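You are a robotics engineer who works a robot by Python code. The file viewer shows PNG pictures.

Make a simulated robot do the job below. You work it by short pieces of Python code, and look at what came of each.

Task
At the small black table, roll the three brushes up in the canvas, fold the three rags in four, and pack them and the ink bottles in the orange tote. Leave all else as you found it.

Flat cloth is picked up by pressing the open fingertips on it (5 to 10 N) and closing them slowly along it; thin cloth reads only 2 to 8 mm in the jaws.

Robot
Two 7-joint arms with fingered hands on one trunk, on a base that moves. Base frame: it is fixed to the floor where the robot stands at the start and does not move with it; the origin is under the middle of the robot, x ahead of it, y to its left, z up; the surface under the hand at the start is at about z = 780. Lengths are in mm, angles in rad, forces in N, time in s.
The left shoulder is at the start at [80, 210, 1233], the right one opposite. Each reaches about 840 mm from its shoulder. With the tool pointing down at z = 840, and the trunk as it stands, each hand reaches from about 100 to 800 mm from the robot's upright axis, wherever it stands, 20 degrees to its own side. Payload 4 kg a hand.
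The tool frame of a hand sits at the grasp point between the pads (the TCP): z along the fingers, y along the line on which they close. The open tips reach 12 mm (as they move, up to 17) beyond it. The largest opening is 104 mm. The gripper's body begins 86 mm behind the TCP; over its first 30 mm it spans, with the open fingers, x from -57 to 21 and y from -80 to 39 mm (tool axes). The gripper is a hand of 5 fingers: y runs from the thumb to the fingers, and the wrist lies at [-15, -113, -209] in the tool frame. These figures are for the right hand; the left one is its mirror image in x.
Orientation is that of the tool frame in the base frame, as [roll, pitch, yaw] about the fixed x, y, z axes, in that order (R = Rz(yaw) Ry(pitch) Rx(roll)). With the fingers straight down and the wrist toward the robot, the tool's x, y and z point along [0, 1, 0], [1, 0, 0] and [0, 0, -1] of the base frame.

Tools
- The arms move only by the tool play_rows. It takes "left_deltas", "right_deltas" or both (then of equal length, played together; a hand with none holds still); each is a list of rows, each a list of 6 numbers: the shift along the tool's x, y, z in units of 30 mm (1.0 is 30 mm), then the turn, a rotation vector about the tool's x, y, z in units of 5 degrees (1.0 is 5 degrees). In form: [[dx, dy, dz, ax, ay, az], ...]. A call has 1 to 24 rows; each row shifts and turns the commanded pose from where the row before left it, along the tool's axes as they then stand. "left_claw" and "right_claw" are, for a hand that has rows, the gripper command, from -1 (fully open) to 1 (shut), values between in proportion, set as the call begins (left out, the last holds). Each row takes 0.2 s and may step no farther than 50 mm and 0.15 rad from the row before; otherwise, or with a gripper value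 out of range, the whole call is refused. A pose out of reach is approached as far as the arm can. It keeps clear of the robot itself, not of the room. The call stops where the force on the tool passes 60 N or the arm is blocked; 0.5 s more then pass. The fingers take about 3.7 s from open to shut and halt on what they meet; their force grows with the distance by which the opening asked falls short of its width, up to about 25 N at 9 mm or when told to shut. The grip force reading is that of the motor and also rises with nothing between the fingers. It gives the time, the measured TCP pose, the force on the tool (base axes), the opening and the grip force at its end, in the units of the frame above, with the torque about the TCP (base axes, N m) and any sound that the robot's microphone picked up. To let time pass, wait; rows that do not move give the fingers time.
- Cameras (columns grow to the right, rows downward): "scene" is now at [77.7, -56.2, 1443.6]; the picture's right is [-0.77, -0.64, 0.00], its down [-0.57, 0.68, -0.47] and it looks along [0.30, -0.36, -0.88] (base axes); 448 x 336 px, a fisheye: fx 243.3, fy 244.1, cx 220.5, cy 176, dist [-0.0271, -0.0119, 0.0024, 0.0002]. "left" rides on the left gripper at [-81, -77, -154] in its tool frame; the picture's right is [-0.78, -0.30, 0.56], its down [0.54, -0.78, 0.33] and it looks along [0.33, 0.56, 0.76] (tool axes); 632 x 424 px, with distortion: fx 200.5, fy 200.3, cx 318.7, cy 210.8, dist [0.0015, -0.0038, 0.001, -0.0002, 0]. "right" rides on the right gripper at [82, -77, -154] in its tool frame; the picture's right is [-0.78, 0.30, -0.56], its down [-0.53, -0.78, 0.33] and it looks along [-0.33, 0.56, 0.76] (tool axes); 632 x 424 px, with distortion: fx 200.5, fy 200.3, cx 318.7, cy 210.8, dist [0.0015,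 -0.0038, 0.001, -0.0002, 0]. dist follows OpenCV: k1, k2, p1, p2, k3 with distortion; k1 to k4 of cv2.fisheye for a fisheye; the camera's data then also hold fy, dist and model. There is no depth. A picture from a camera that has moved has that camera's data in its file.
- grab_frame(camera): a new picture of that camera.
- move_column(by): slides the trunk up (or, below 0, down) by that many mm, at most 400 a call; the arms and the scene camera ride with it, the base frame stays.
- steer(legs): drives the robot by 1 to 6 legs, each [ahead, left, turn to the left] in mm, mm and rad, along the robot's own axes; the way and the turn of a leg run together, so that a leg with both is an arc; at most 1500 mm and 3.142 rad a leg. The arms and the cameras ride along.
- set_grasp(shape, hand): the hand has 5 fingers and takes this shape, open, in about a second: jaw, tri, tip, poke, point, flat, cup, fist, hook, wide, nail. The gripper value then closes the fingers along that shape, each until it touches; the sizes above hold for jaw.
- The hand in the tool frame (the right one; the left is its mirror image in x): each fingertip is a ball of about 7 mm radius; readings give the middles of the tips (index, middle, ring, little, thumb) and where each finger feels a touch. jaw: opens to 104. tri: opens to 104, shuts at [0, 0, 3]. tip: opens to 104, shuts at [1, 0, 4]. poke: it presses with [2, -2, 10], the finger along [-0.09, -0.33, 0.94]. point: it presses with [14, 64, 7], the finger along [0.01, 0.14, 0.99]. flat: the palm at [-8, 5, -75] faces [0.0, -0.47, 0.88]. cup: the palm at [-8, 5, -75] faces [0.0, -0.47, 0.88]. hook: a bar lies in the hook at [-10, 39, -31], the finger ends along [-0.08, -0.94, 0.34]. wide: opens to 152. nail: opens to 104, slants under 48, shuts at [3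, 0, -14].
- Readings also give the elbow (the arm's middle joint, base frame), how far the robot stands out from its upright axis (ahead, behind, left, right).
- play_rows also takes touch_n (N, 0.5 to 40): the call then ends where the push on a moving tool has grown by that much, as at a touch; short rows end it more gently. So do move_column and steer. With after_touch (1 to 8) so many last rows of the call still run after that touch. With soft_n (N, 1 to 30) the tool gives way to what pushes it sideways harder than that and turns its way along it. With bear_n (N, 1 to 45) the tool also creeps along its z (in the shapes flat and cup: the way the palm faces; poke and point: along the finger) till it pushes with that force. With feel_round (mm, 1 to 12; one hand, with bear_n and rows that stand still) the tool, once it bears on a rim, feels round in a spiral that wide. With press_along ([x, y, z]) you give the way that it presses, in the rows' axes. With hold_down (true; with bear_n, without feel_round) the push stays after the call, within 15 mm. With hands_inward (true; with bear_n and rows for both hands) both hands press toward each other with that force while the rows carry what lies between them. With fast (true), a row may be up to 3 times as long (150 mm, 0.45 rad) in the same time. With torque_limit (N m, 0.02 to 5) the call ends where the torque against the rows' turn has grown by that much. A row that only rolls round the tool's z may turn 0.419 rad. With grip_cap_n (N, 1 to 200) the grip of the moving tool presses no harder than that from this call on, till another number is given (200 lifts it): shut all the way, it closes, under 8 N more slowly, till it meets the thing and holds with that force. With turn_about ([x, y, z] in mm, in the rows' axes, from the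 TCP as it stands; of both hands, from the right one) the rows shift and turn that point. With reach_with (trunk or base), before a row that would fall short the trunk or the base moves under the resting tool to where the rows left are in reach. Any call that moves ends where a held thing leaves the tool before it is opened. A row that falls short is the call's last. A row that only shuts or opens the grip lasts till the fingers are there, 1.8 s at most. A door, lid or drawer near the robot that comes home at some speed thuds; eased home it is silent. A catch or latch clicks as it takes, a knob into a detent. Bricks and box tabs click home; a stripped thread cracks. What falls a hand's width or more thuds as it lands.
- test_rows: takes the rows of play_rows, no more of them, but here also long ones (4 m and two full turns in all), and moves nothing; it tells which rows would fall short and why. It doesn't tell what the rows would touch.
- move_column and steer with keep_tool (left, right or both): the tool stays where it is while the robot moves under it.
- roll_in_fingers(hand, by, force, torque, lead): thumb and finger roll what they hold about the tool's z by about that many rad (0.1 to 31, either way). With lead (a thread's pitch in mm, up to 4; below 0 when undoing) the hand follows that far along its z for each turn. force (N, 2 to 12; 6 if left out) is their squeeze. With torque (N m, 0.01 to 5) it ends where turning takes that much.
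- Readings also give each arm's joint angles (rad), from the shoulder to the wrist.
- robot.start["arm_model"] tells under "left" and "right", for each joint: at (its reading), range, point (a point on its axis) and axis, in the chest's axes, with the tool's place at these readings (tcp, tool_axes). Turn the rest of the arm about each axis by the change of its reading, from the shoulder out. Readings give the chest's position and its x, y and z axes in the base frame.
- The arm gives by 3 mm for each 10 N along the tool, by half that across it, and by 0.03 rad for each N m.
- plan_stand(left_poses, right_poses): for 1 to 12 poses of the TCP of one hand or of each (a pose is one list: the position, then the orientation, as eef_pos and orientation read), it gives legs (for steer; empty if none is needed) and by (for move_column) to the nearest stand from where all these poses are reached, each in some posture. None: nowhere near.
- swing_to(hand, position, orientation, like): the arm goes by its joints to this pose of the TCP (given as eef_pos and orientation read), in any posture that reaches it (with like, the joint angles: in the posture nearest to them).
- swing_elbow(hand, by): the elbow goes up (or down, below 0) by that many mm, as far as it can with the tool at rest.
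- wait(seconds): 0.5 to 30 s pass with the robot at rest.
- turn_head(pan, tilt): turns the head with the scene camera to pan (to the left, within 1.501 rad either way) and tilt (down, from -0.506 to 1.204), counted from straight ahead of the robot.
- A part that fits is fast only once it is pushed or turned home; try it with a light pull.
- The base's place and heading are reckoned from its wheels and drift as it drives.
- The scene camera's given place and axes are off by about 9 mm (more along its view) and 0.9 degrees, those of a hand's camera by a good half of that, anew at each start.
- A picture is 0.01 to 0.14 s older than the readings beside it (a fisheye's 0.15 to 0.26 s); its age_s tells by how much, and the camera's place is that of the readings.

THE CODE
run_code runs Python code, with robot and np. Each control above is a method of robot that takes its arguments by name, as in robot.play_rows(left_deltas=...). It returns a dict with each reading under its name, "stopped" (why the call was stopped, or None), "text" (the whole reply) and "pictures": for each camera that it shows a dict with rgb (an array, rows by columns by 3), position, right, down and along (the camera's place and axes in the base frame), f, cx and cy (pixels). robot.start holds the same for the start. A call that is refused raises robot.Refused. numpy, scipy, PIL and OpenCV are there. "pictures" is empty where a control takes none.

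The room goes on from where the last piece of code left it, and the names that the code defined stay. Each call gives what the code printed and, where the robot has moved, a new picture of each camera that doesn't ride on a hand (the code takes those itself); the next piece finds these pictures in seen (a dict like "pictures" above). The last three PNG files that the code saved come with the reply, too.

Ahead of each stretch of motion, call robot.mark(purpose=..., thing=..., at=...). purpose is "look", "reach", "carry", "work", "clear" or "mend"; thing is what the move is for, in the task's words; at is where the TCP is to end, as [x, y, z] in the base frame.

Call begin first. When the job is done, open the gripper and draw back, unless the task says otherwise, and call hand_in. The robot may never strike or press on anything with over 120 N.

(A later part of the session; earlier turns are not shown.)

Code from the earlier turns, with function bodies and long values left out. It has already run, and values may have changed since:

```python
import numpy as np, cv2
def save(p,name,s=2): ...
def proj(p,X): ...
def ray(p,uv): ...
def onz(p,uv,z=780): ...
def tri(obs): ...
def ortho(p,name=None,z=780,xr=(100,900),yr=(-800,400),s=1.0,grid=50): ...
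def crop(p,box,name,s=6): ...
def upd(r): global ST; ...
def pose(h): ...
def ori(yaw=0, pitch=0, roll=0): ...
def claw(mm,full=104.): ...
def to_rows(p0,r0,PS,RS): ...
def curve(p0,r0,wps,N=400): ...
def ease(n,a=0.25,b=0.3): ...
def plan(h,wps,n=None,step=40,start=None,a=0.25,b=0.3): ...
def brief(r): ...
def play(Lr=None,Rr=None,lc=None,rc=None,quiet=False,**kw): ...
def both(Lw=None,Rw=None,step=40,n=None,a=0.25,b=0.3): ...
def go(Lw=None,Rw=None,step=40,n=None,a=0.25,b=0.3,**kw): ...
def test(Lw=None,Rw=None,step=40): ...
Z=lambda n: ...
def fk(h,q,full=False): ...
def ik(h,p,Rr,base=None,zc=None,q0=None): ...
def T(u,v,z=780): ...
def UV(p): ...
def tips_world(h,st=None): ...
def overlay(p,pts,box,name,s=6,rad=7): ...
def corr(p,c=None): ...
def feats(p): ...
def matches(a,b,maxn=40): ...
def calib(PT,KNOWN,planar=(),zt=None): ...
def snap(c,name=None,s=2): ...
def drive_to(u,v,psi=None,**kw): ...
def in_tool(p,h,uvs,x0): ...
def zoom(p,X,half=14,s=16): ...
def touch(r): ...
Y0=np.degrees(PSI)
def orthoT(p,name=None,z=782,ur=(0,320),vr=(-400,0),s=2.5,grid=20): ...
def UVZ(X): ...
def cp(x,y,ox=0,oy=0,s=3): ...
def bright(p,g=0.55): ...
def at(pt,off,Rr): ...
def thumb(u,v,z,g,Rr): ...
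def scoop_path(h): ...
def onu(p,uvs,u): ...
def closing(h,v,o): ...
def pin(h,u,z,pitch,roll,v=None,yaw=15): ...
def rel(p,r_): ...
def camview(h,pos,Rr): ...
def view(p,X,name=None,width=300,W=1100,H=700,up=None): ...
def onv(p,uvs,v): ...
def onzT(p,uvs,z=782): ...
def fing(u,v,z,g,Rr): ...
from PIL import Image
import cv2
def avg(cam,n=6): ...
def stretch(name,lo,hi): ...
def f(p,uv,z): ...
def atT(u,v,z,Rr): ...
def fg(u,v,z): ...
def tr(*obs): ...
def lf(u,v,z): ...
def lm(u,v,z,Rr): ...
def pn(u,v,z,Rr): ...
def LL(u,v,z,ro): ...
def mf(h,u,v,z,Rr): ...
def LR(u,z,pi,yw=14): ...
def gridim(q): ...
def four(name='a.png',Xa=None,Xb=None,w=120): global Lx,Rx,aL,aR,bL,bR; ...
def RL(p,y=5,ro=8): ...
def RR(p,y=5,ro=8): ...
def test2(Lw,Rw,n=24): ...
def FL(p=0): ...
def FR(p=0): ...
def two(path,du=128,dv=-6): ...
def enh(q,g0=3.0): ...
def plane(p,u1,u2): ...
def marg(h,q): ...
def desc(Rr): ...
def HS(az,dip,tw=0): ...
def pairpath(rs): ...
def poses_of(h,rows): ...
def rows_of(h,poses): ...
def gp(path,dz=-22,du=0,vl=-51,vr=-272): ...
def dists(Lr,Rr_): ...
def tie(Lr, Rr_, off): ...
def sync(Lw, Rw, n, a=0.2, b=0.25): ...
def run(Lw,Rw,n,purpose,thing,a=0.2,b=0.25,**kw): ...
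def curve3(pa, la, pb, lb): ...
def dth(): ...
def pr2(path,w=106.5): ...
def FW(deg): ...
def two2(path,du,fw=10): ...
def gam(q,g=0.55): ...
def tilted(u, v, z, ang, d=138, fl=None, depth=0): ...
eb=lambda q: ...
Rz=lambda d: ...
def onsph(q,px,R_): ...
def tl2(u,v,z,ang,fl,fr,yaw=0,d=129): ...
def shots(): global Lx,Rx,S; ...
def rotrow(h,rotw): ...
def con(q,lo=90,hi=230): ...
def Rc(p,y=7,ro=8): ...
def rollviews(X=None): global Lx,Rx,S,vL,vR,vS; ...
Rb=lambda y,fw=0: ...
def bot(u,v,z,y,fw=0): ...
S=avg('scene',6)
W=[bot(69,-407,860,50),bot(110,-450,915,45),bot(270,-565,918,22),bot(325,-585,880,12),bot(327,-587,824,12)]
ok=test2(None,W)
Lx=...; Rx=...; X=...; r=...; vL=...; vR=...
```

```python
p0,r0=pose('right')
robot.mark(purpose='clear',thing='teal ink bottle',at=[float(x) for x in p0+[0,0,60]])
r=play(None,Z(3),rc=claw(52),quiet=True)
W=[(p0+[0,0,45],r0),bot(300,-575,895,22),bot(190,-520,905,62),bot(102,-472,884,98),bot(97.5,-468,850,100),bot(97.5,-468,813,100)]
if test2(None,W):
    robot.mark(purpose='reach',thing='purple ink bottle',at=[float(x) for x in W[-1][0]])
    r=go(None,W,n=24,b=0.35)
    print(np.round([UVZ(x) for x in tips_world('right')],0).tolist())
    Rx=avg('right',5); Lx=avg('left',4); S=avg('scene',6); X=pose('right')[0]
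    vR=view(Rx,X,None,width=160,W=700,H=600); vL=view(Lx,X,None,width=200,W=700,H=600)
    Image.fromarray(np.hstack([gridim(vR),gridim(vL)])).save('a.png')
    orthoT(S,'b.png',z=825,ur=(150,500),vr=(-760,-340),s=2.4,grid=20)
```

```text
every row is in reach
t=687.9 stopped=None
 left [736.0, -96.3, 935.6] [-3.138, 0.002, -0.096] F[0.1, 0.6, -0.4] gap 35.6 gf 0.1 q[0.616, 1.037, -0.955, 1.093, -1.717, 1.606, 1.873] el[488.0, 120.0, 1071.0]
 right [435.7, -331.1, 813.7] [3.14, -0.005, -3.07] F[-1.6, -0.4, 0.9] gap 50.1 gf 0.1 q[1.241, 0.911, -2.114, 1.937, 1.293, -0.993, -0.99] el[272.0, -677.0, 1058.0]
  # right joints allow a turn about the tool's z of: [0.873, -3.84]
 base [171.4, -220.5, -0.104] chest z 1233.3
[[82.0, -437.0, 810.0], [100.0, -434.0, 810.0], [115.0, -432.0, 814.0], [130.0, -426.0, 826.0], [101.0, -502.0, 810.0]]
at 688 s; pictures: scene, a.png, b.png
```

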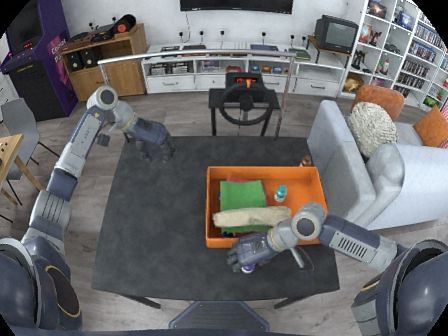

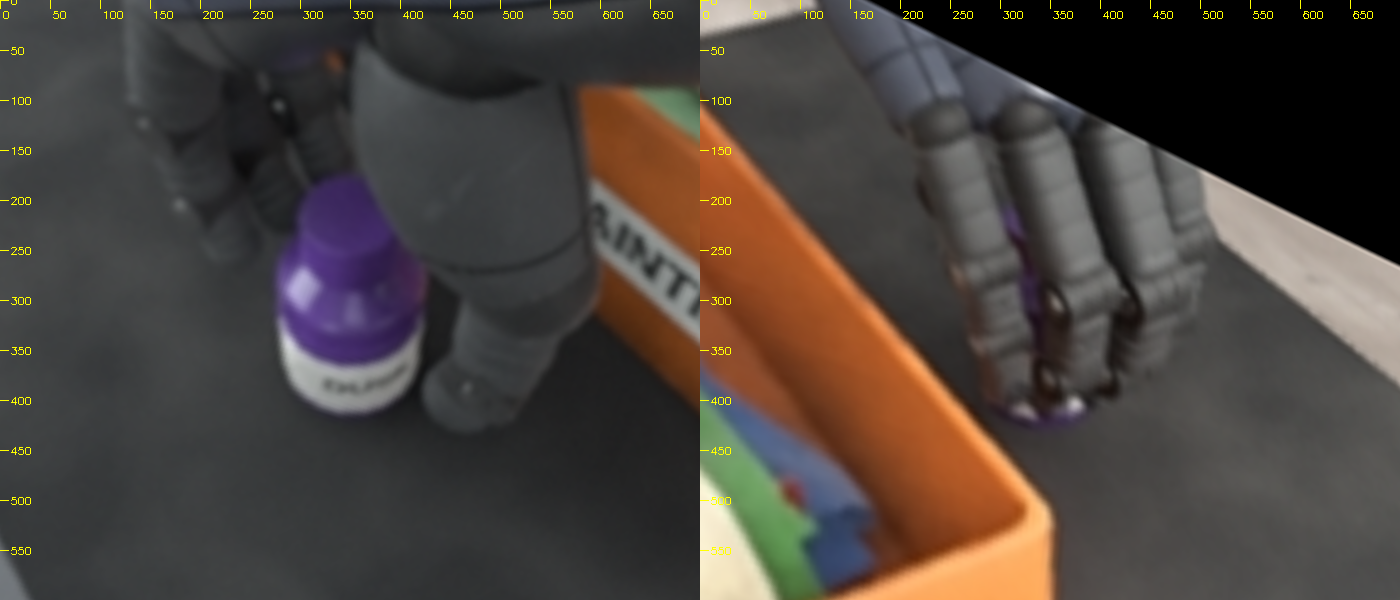

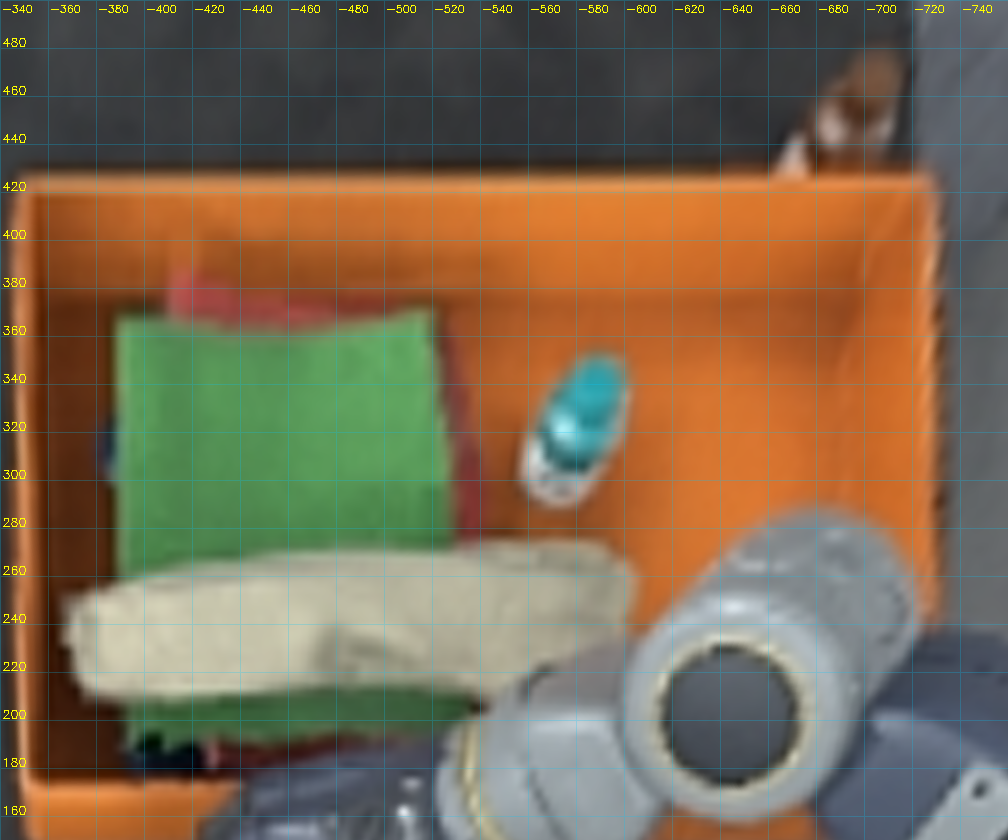

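```python
print(f(vR,[(348,213)],840))
r=play(None,Z(5),rc=1,grip_cap_n=9)
print(dth())
W=[bot(97,-469,865,100),bot(125,-510,915,85),bot(225,-625,915,35),bot(250,-650,880,16),bot(252,-652,824,15)]
if 18<r['right_finger_gap']<40 and r['right_finger_force']>7 and test2(None,W):
    robot.mark(purpose='carry',thing='purple ink bottle',at=[float(x) for x in bot(252,-652,817,15)[0]])
    r=go(None,W,n=22,quiet=True)
    if not r['stopped']:
        r=go(None,[bot(252,-652,813,15)],n=5,a=0.01,b=0.01,touch_n=5)
    print(UVZ(pose('right')[0]))
    Rx=avg('right',4); Lx=avg('left',4); X=pose('right')[0]
    vR=view(Rx,X,None,width=200,W=700,H=600); vL=view(Lx,X,None,width=200,W=700,H=600)
    Image.fromarray(np.hstack([gridim(vR),gridim(vL)])).save('a.png')
    Image.fromarray(cv2.resize(Rx['rgb'],None,fx=1.8,fy=1.8,interpolation=cv2.INTER_CUBIC)).save('c.png')
```

```text
[[  96.3 -465.6]]
t=690.1 stopped=None
 left [735.9, -96.3, 935.6] [-3.138, 0.002, -0.096] F[0.2, 0.4, -0.1] gap 35.6 gf 0.1 q[0.616, 1.037, -0.955, 1.093, -1.717, 1.606, 1.873] el[488.0, 120.0, 1071.0]
 right [435.6, -331.0, 813.9] [3.14, -0.007, -3.07] F[-1.7, -0.5, 1.0] gap 25.7 gf 6.4 q[1.241, 0.911, -2.114, 1.937, 1.293, -0.993, -0.99] el[272.0, -677.0, 1058.0]
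  # left_mean force: [0.13, 0.42, -0.32]
  # right_mean force: [-1.62, -0.4, 1.0]
  # right_touch: [[3.3, 14.9, 3.8], [-9.5, 14.8, 4.1], -, -, [-1.2, -17.4, 2.6]]
  # right joints allow a turn about the tool's z of: [0.873, -3.84]
 base [171.4, -220.5, -0.104] chest z 1233.3
[49.4 43. ]
at 690 s; pictures: scene
```

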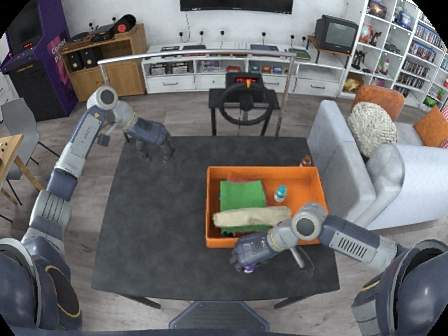

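```python
if test2(None,W):
    robot.mark(purpose='carry',thing='purple ink bottle',at=[float(x) for x in bot(252,-652,817,15)[0]])
    r=go(None,W,n=22,quiet=True)
    if not r['stopped']:
        r=go(None,[bot(252,-652,814,15)],n=5,a=0.01,b=0.01,touch_n=5)
    print(UVZ(pose('right')[0]))
    Rx=avg('right',4); Lx=avg('left',4); X=pose('right')[0]
    vR=view(Rx,X,None,width=200,W=700,H=600); vL=view(Lx,X,None,width=200,W=700,H=600)
    Image.fromarray(np.hstack([gridim(vR),gridim(vL)])).save('a.png')
    Image.fromarray(cv2.resize(Rx['rgb'],None,fx=1.8,fy=1.8,interpolation=cv2.INTER_CUBIC)).save('c.png')
```

```text
every row is in reach
t=696.6 stopped=stopped in row 5 (right hand): the force on the tool changed by as much as was asked; the commanded pose now lies on the row's line, as far along as the tool got
 left [736.0, -96.6, 935.6] [-3.136, 0.002, -0.096] F[0.0, 1.1, -0.5] gap 35.6 gf 0.0 q[0.616, 1.038, -0.953, 1.093, -1.717, 1.607, 1.874] el[488.0, 120.0, 1070.0]
 right [574.3, -526.4, 818.6] [-3.138, 0.0, 1.735] F[-1.3, 0.1, -0.3] gap 25.7 gf 8.7 q[1.646, 0.801, -1.92, 1.845, 0.665, -0.883, 0.126] el[176.0, -650.0, 1028.0]
  # right_touch: [[4.3, 15.3, 4.0], [-9.0, 14.7, 3.8], -, -, [-1.6, -16.9, 3.6]]
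  # right joints allow a turn about the tool's z of: [1.571, -3.316]
  # stopped in row 5 (right hand): the force on the tool changed by as much as was asked; the commanded pose now lies on the row's line, as far along as the tool got
 base [171.4, -220.5, -0.104] chest z 1232.3
[ 251.9 -649.4  818.6]
at 697 s; pictures: scene, a.png, c.png
```

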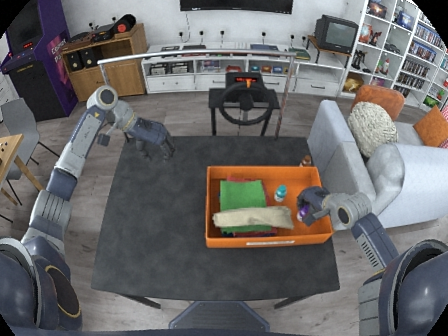

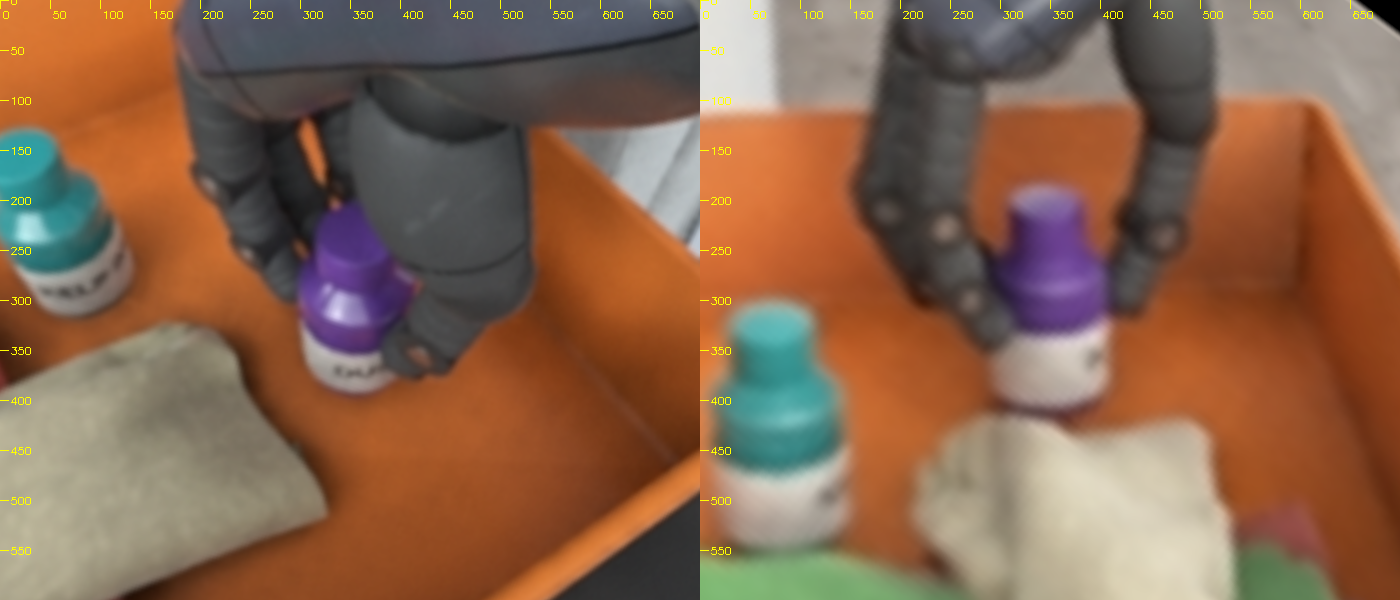

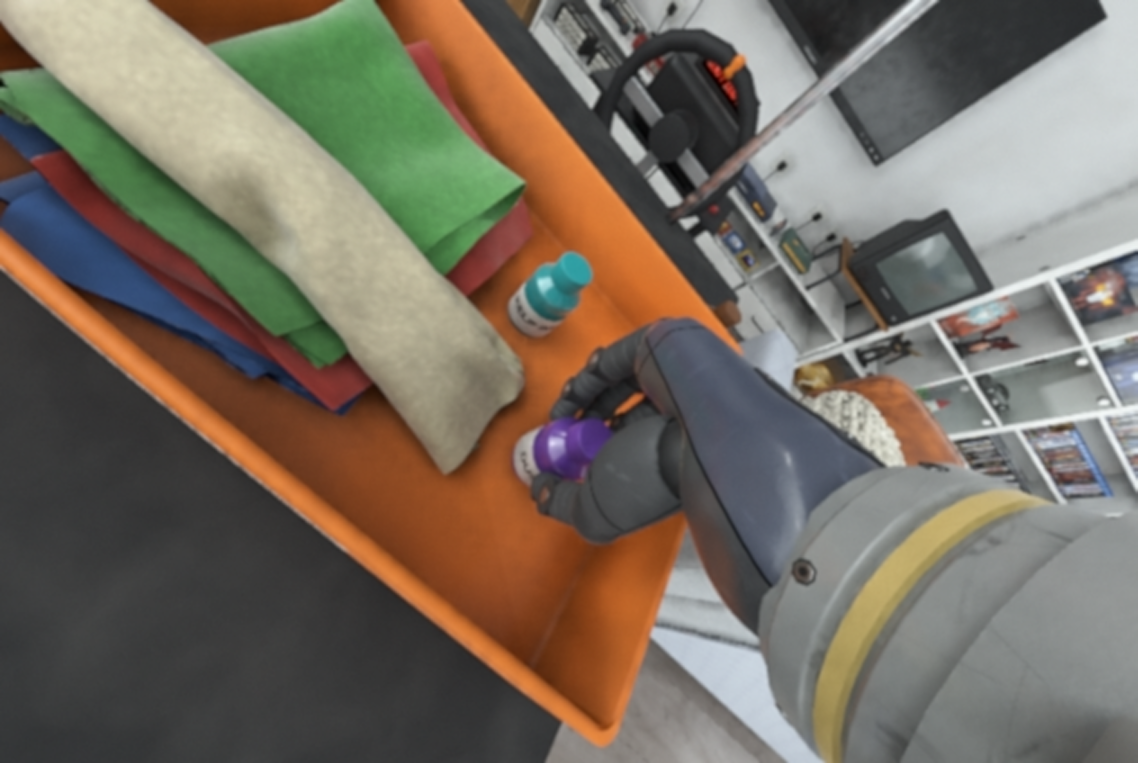

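```python
S=avg('scene',4)
for z in (700,800,900): print(z,f(S,np.array([(775,245),(810,335),(880,475)])/2.4,z).tolist())
p0,r0=pose('right')
W=[(p0+[0,0,45],r0),bot(290,-660,898,25),bot(410,-690,905,52),bot(452,-700,882,60)]
ok=test2(None,W+[bot(455,-700,834,60)])
if ok:
    robot.mark(purpose='clear',thing='purple ink bottle',at=[float(x) for x in p0+[0,0,60]])
    r=play(None,Z(3),rc=claw(50),quiet=True)
    robot.mark(purpose='reach',thing='brown ink bottle',at=[float(x) for x in W[-1][0]])
    r=go(None,W,n=16)
    Rx=avg('right',6); Lx=avg('left',4); S=avg('scene',6); X=T(455,-700,815)
    vR=view(Rx,X,None,width=160,W=700,H=600); vL=view(Lx,X,None,width=200,W=700,H=600)
    Image.fromarray(np.hstack([gridim(vR),gridim(vL)])).save('a.png')
    Image.fromarray(cv2.resize(Rx['rgb'],None,fx=1.8,fy=1.8,interpolation=cv2.INTER_CUBIC)).save('c.png')
    vE=view(Rx,T(240,-590,812),None,width=180,W=1000,H=750); Image.fromarray(gridim(gam(vE,0.7))).save('b.png')
```

```text
700 [[980.3, -966.3], [687.6, -955.1], [361.6, -1002.5]]
800 [[844.1, -891.6], [589.2, -881.9], [305.6, -923.1]]
900 [[707.7, -816.9], [491.0, -808.7], [249.7, -843.7]]
every row is in reach
t=701.9 stopped=None
 left [736.1, -96.5, 935.6] [-3.136, 0.002, -0.096] F[-0.1, 0.9, -1.2] gap 35.6 gf 0.0 q[0.618, 1.037, -0.953, 1.101, -1.717, 1.609, 1.878] el[488.0, 120.0, 1069.0]
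 right [766.6, -595.2, 881.5] [3.136, -0.005, 2.513] F[-1.9, 0.4, 1.0] gap 49.0 gf 0.0 q[0.705, 1.21, -1.264, 0.621, 1.749, -1.225, -1.307] el[413.0, -651.0, 1120.0]
  # right joints allow a turn about the tool's z of: [2.967, -0.349]
 base [171.4, -220.5, -0.104] chest z 1231.8
at 702 s; pictures: scene, a.png, c.png, b.png
```

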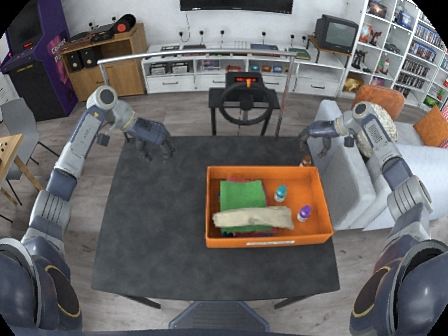

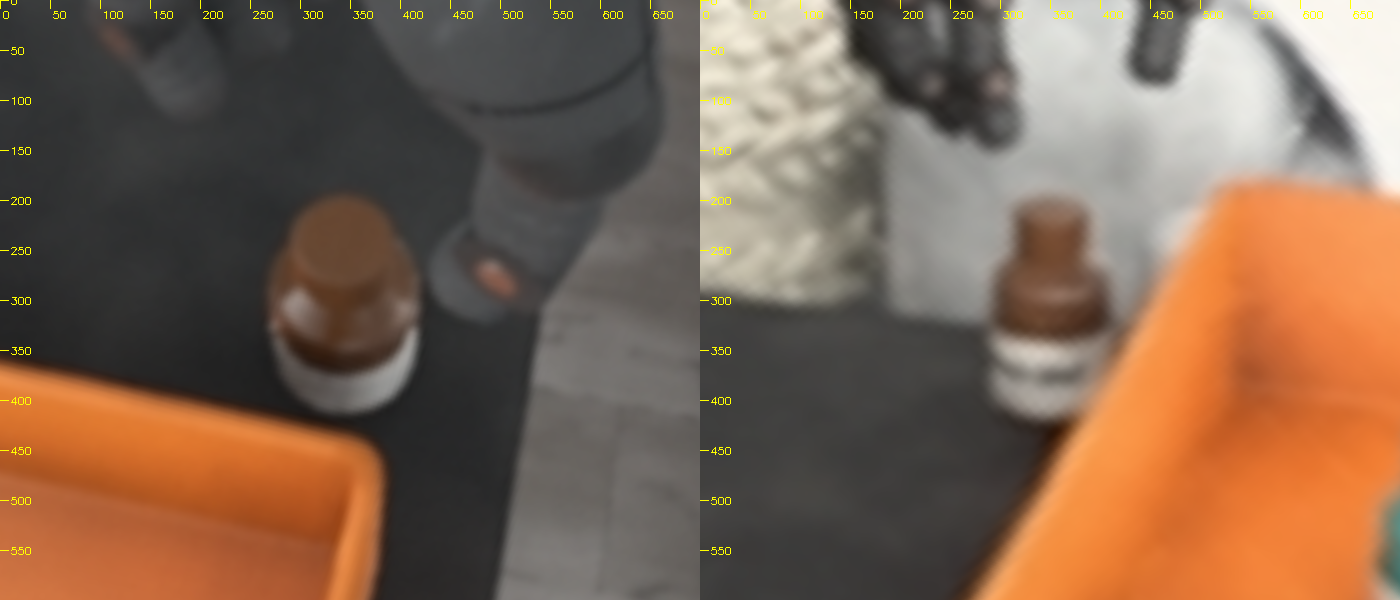

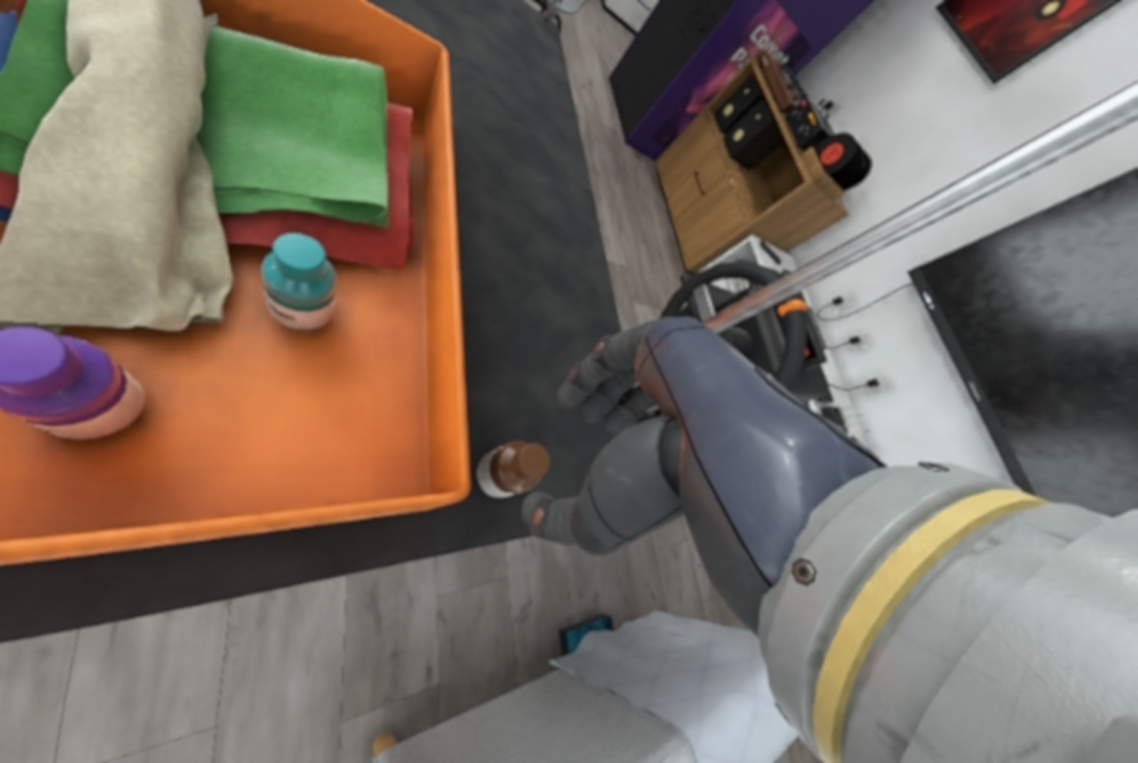

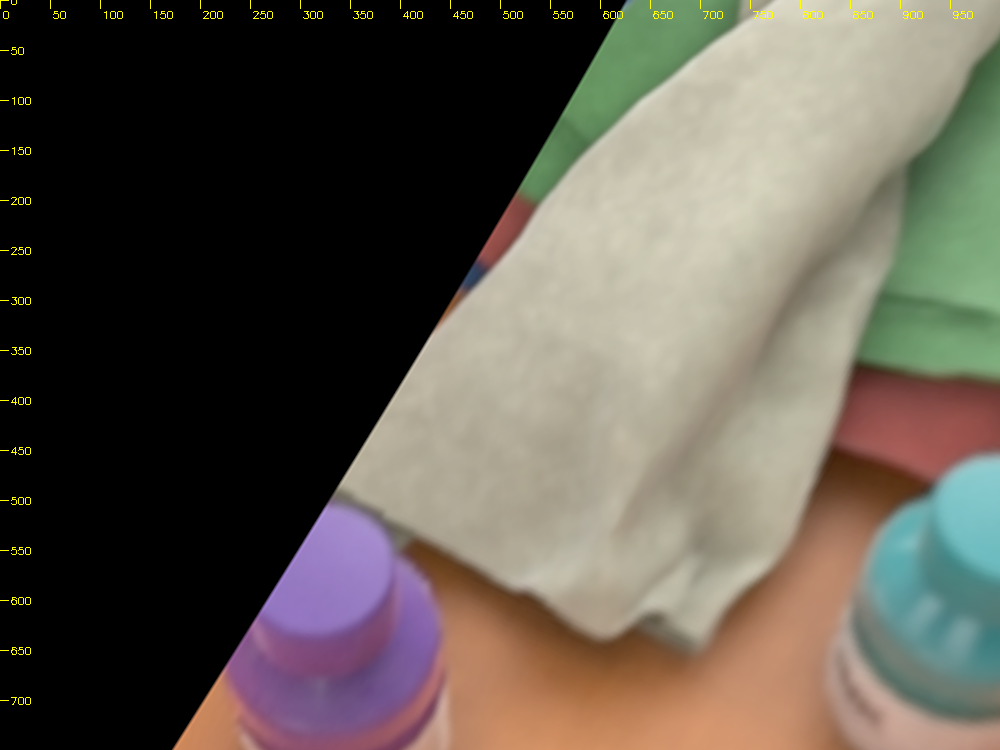

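```python
print(tr((vR,(342,241)),(vL,(351,208))),f(vR,[(342,241)],840),f(vR,[(344,350)],781))
print('rim outer',f(vR,[(0,362),(200,402),(340,435),(385,480),(378,580)],851))
k=1.8
print('rim right inner/outer',f(Rx,np.array([(50,540),(250,515),(420,497),(50,558),(250,533),(420,512)])/k,851))
print('teal',f(Rx,np.array([(298,251)])/k,844),'purple',f(Rx,np.array([(22,352)])/k,844))
```

```text
(array([ 454.1, -698.6,  843.9]), ([0.3, 0.3],)) [[ 455.9 -698. ]] [[ 457.2 -697.9]]
rim outer [[ 410.  -643.2]
 [ 410.8 -682. ]
 [ 410.5 -708.5]
 [ 404.  -718.2]
 [ 386.5 -720.9]]
rim right inner/outer [[ 276.8 -715.5]
 [ 324.8 -714.1]
 [ 386.4 -714.1]
 [ 277.8 -720.8]
 [ 325.4 -720.6]
 [ 386.4 -720.8]]
teal [[ 328.3 -584.8]] purple [[ 255.5 -651. ]]
at 702 s; pictures: none, as the robot has not moved
```

```python
W=[bot(455,-698.5,850,55),bot(455,-698.5,814,55)]
W2=[bot(455,-698.5,870,55),bot(425,-688,915,48),bot(345,-652,908,22),bot(329,-646,870,15),bot(329,-646,825,15)]
if test2(None,W+W2):
    robot.mark(purpose='reach',thing='brown ink bottle',at=[float(x) for x in W[-1][0]])
    r=go(None,W,n=9,quiet=True)
    print(r['stopped'],np.round([UVZ(x) for x in tips_world('right')],0).tolist(),r['right_wrist_force'])
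    if not r['stopped']:
        r=play(None,Z(5),rc=1,grip_cap_n=9)
    Rx=avg('right',4); Lx=avg('left',4); X=pose('right')[0]
    vR=view(Rx,X,None,width=200,W=700,H=600); vL=view(Lx,X,None,width=200,W=700,H=600)
    Image.fromarray(np.hstack([gridim(vR),gridim(vL)])).save('a.png')
```

```text
every row is in reach
None [[468.0, -669.0, 810.0], [480.0, -678.0, 811.0], [494.0, -687.0, 814.0], [507.0, -694.0, 826.0], [434.0, -726.0, 812.0]] [-0.4, -0.3, 0.3]
t=706.7 stopped=None
 left [736.0, -96.6, 935.6] [-3.136, 0.002, -0.096] F[-0.3, 0.8, -1.3] gap 35.6 gf 0.1 q[0.618, 1.037, -0.953, 1.1, -1.717, 1.609, 1.878] el[488.0, 120.0, 1069.0]
 right [769.8, -594.9, 814.0] [3.14, 0.002, 2.431] F[-1.1, -0.2, 1.1] gap 26.5 gf 5.9 q[0.641, 1.108, -1.229, 0.489, 1.716, -1.098, -1.374] el[417.0, -630.0, 1092.0]
  # left_mean force: [-0.12, 0.85, -1.15]
  # right_mean force: [-0.95, -0.15, 0.89]
  # right_touch: [[3.2, 14.2, 4.2], [-9.0, 15.2, 4.0], -, -, [-1.4, -17.1, 2.6]]
  # right joints allow a turn about the tool's z of: [2.793, -0.175]
 base [171.4, -220.5, -0.104] chest z 1231.8
at 707 s; pictures: scene, a.png
```

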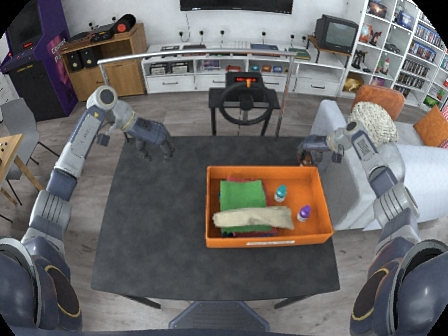

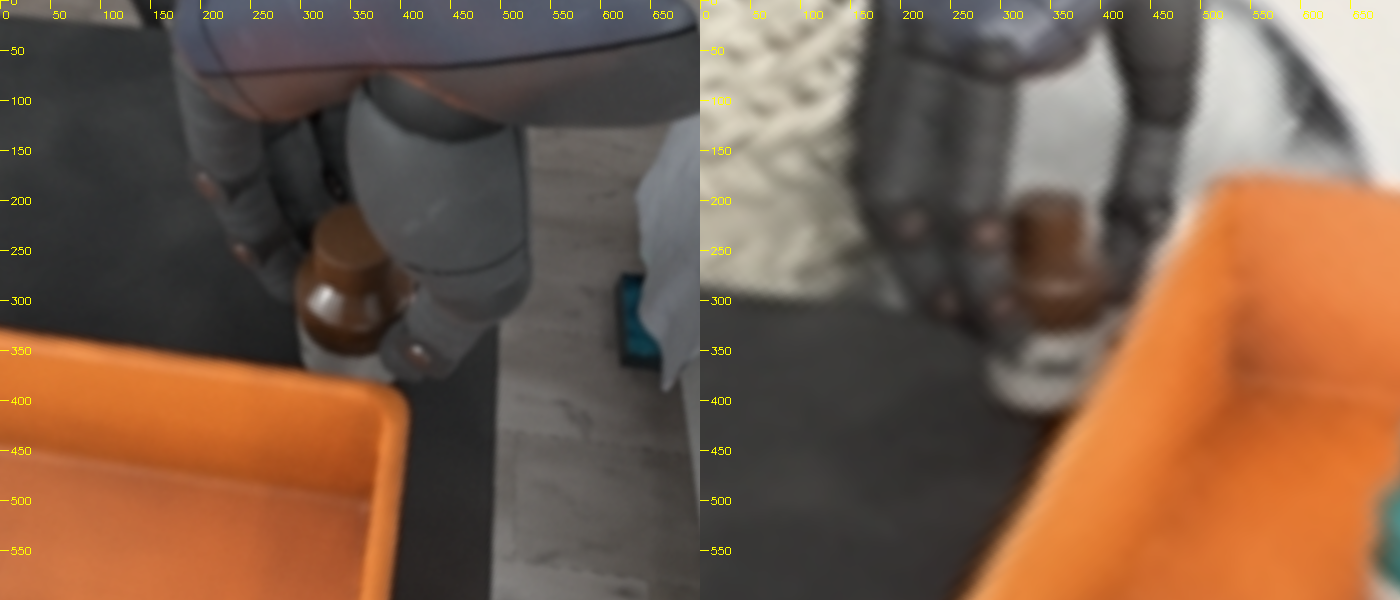

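```python
robot.mark(purpose='carry',thing='brown ink bottle',at=[float(x) for x in bot(329,-646,818,15)[0]])
r=go(None,W2,n=20,quiet=True)
if not r['stopped']:
    r=go(None,[bot(329,-646,814,15)],n=5,a=0.01,b=0.01,touch_n=5)
print(UVZ(pose('right')[0]))
Rx=avg('right',4); Lx=avg('left',4); X=pose('right')[0]
vR=view(Rx,X,None,width=200,W=700,H=600); vL=view(Lx,X,None,width=200,W=700,H=600)
Image.fromarray(np.hstack([gridim(vR),gridim(vL)])).save('a.png')
Image.fromarray(cv2.resize(Rx['rgb'],None,fx=1.8,fy=1.8,interpolation=cv2.INTER_CUBIC)).save('c.png')
```

```text
t=713.2 stopped=stopped in row 5 (right hand): the force on the tool changed by as much as was asked; the commanded pose now lies on the row's line, as far along as the tool got
 left [735.9, -96.5, 935.7] [-3.136, 0.0, -0.096] F[-0.5, 1.1, 0.1] gap 35.6 gf 0.1 q[0.616, 1.038, -0.953, 1.094, -1.717, 1.607, 1.876] el[488.0, 120.0, 1070.0]
 right [650.8, -528.5, 817.9] [3.138, 0.002, 1.728] F[-0.9, 0.9, 2.5] gap 27.0 gf 8.8 q[1.272, 0.913, -1.754, 1.611, 0.745, -0.815, 0.253] el[261.0, -675.0, 1051.0]
  # right_touch: [[4.0, 14.9, 3.5], [-8.8, 14.4, 4.2], -, -, [-0.6, -16.8, 3.2]]
  # right joints allow a turn about the tool's z of: [2.094, -2.967]
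  # stopped in row 5 (right hand): the force on the tool changed by as much as was asked; the commanded pose now lies on the row's line, as far along as the tool got
 base [171.4, -220.5, -0.104] chest z 1232.1
[ 328.3 -643.9  817.9]
at 713 s; pictures: scene, a.png, c.png
```

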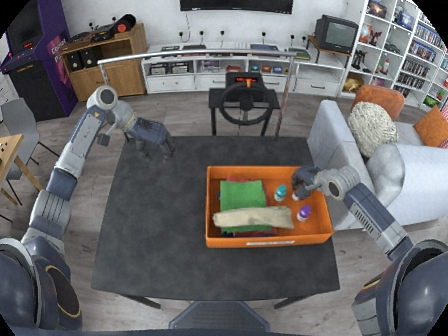

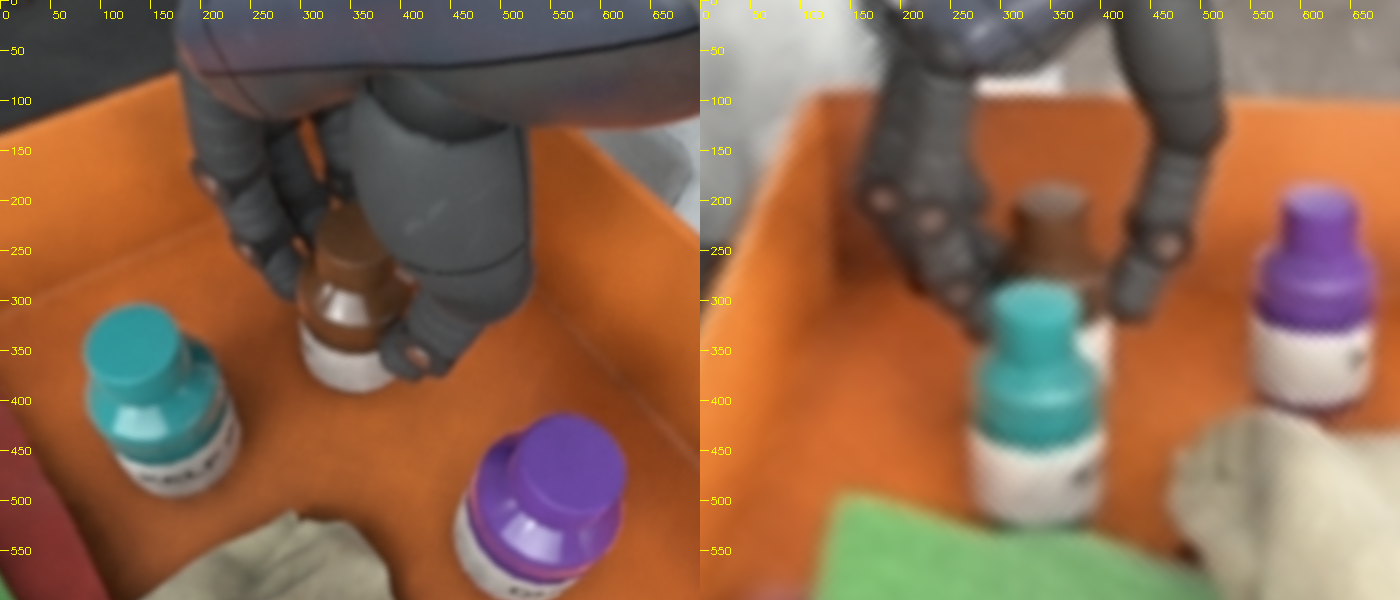

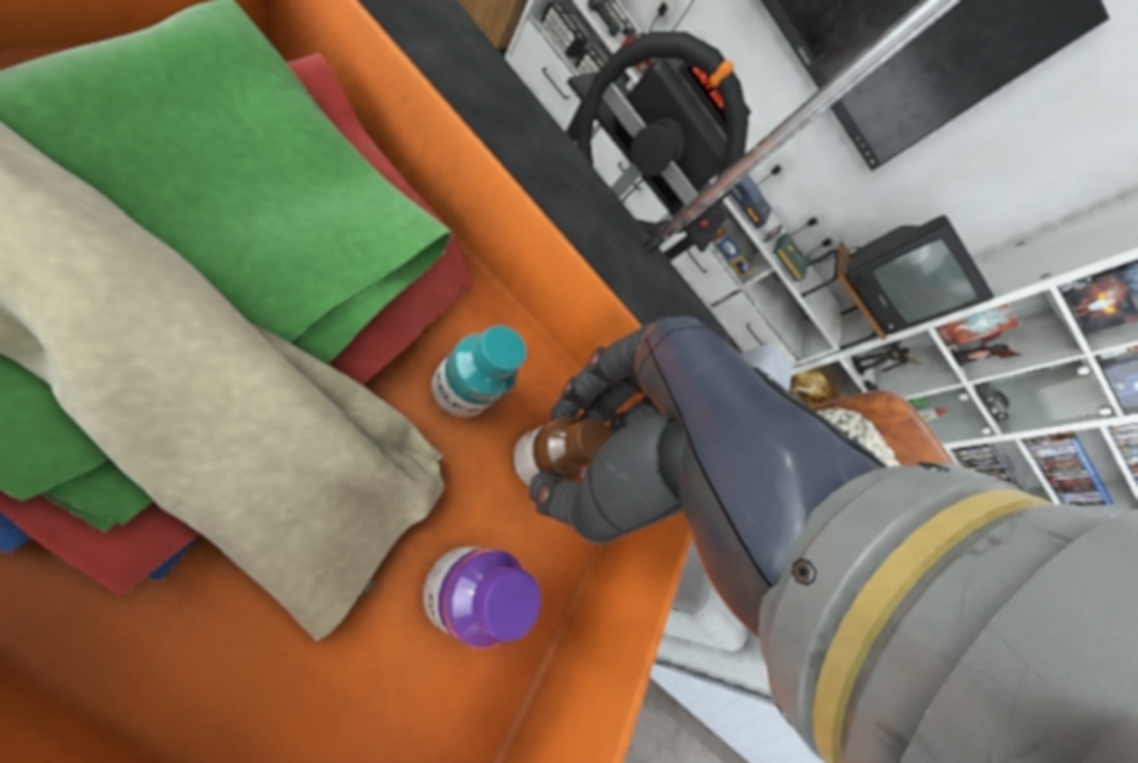

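```python
p0,r0=pose('right')
W=[(p0+[0,0,50],r0),(T(315,-648,925),r0)]
robot.mark(purpose='clear',thing='brown ink bottle',at=[float(x) for x in W[-1][0]])
r=play(None,Z(3),rc=claw(49),quiet=True)
r=go(None,W,n=8,a=0.4,b=0.2)
Rx=avg('right',6); Lx=avg('left',6); S=avg('scene',8)
Image.fromarray(cv2.resize(Rx['rgb'],None,fx=1.8,fy=1.8,interpolation=cv2.INTER_CUBIC)).save('c.png')
orthoT(Rx,'a.png',z=815,ur=(150,420),vr=(-730,-340),s=2.8,grid=20)
vL=view(Lx,T(280,-520,815),None,width=330,W=1000,H=750); Image.fromarray(vL['rgb']).save('b.png')
```

```text
t=717.1 stopped=None
 left [736.0, -96.6, 935.6] [-3.136, 0.002, -0.096] F[-0.7, 1.2, 0.0] gap 35.6 gf 0.0 q[0.616, 1.038, -0.953, 1.096, -1.717, 1.607, 1.876] el[488.0, 120.0, 1070.0]
 right [637.1, -530.9, 925.5] [3.14, 0.002, 1.728] F[-0.8, -0.4, -2.2] gap 48.1 gf 0.1 q[1.292, 1.089, -1.588, 1.843, 0.911, -1.056, 0.311] el[261.0, -702.0, 1094.0]
  # right joints allow a turn about the tool's z of: [1.396, -3.142]
 base [171.4, -220.5, -0.104] chest z 1232.1
at 717 s; pictures: scene, c.png, a.png, b.png
```

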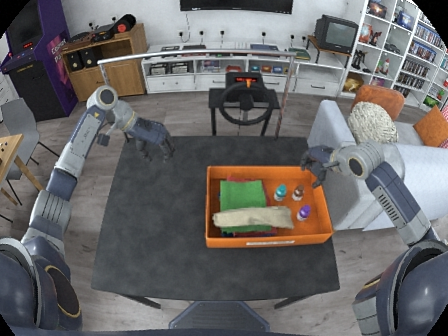

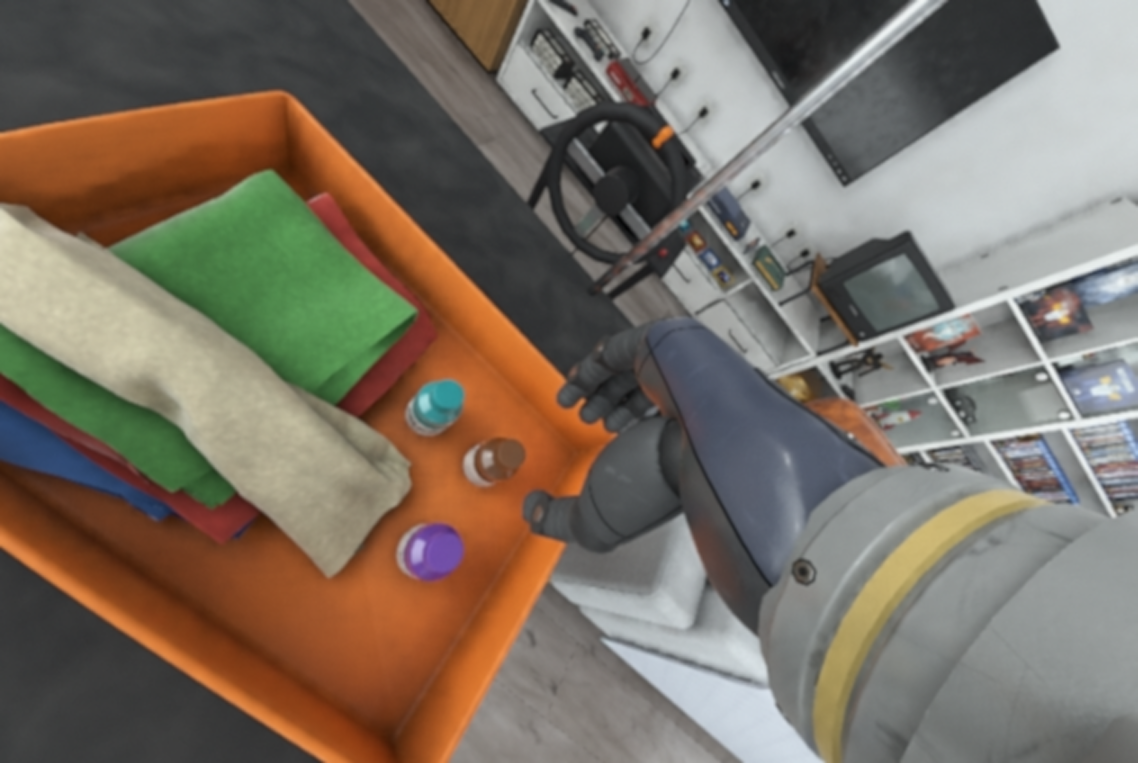

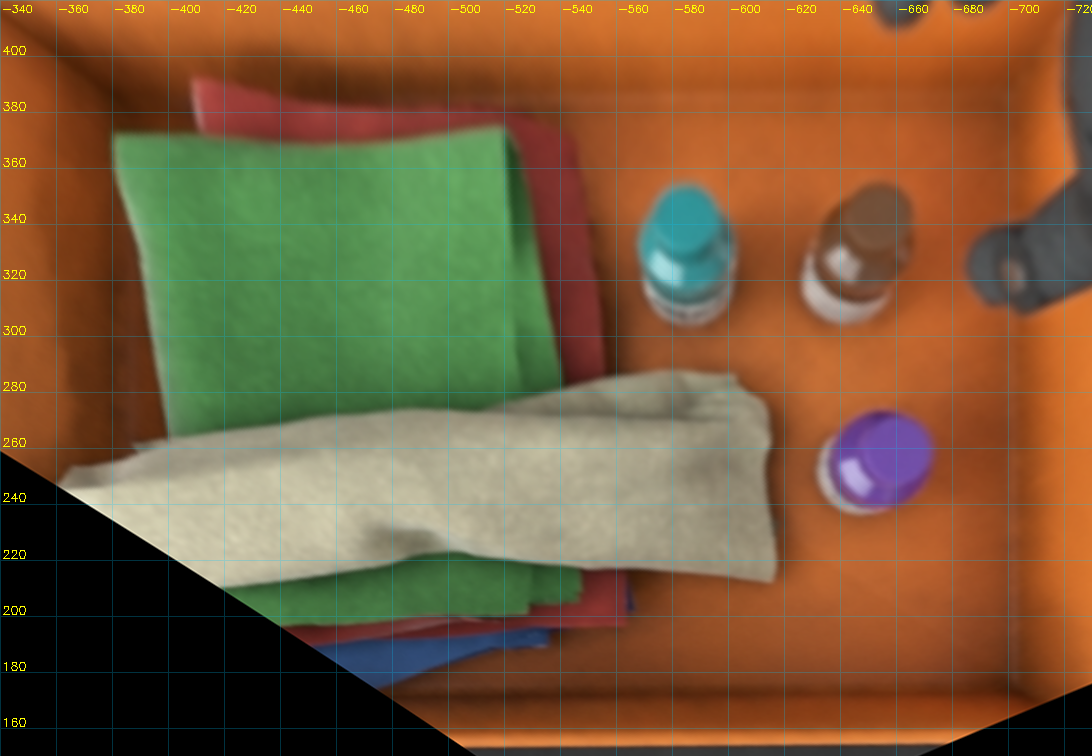

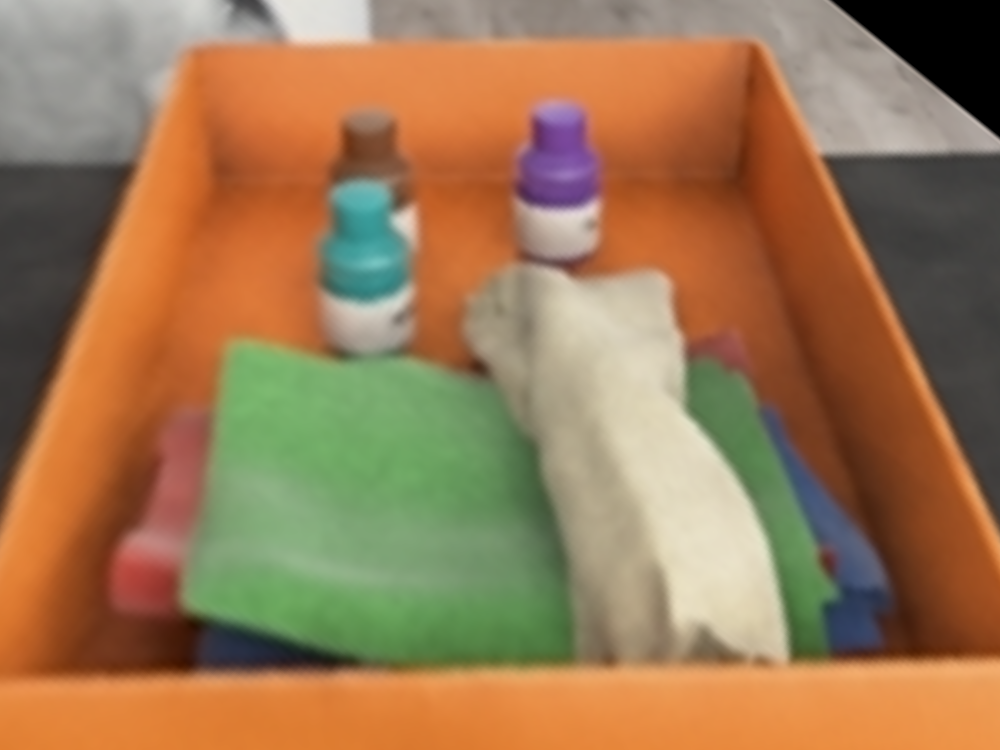

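```python
Lw=[(T(150,-130,985),ori(Y0-40,0,0))]; Rw=[(T(140,-660,985),ori(Y0+25,0,0))]
if test2(Lw,Rw):
    r=run(Lw,Rw,12,'clear','orange tote',lc=-1,rc=-1)
    S=avg('scene',10); Lx=avg('left',4); Rx=avg('right',4)
    Image.fromarray(cv2.resize(S['rgb'],None,fx=2.4,fy=2.4,interpolation=cv2.INTER_CUBIC)).save('a.png')
    orthoT(S,'b.png',z=790,ur=(-20,630),vr=(-780,20),s=1.4,grid=100)
    Image.fromarray(np.hstack([Lx['rgb'],Rx['rgb']])).save('c.png')
```

```text
every row is in reach
t=720.2 stopped=None
 left [525.1, -0.1, 984.5] [3.138, 0.0, 0.773] F[2.0, -0.3, -1.2] gap 98.4 gf 0.2 q[1.583, 0.445, -1.042, 2.281, -2.061, 1.901, 2.615] el[270.0, 102.0, 957.0]
 right [461.5, -526.1, 984.8] [-3.142, 0.007, 1.908] F[-0.1, 0.9, -0.5] gap 98.0 gf 0.0 q[1.859, 1.782, -1.88, 2.365, 1.436, -0.56, 0.087] el[105.0, -700.0, 1301.0]
  # left joints allow a turn about the tool's z of: [4.363, -0.698]
  # right joints allow a turn about the tool's z of: [0.0, 0.0]
 base [171.4, -220.5, -0.104] chest z 1231.8
at 720 s; pictures: scene, a.png, b.png, c.png
```

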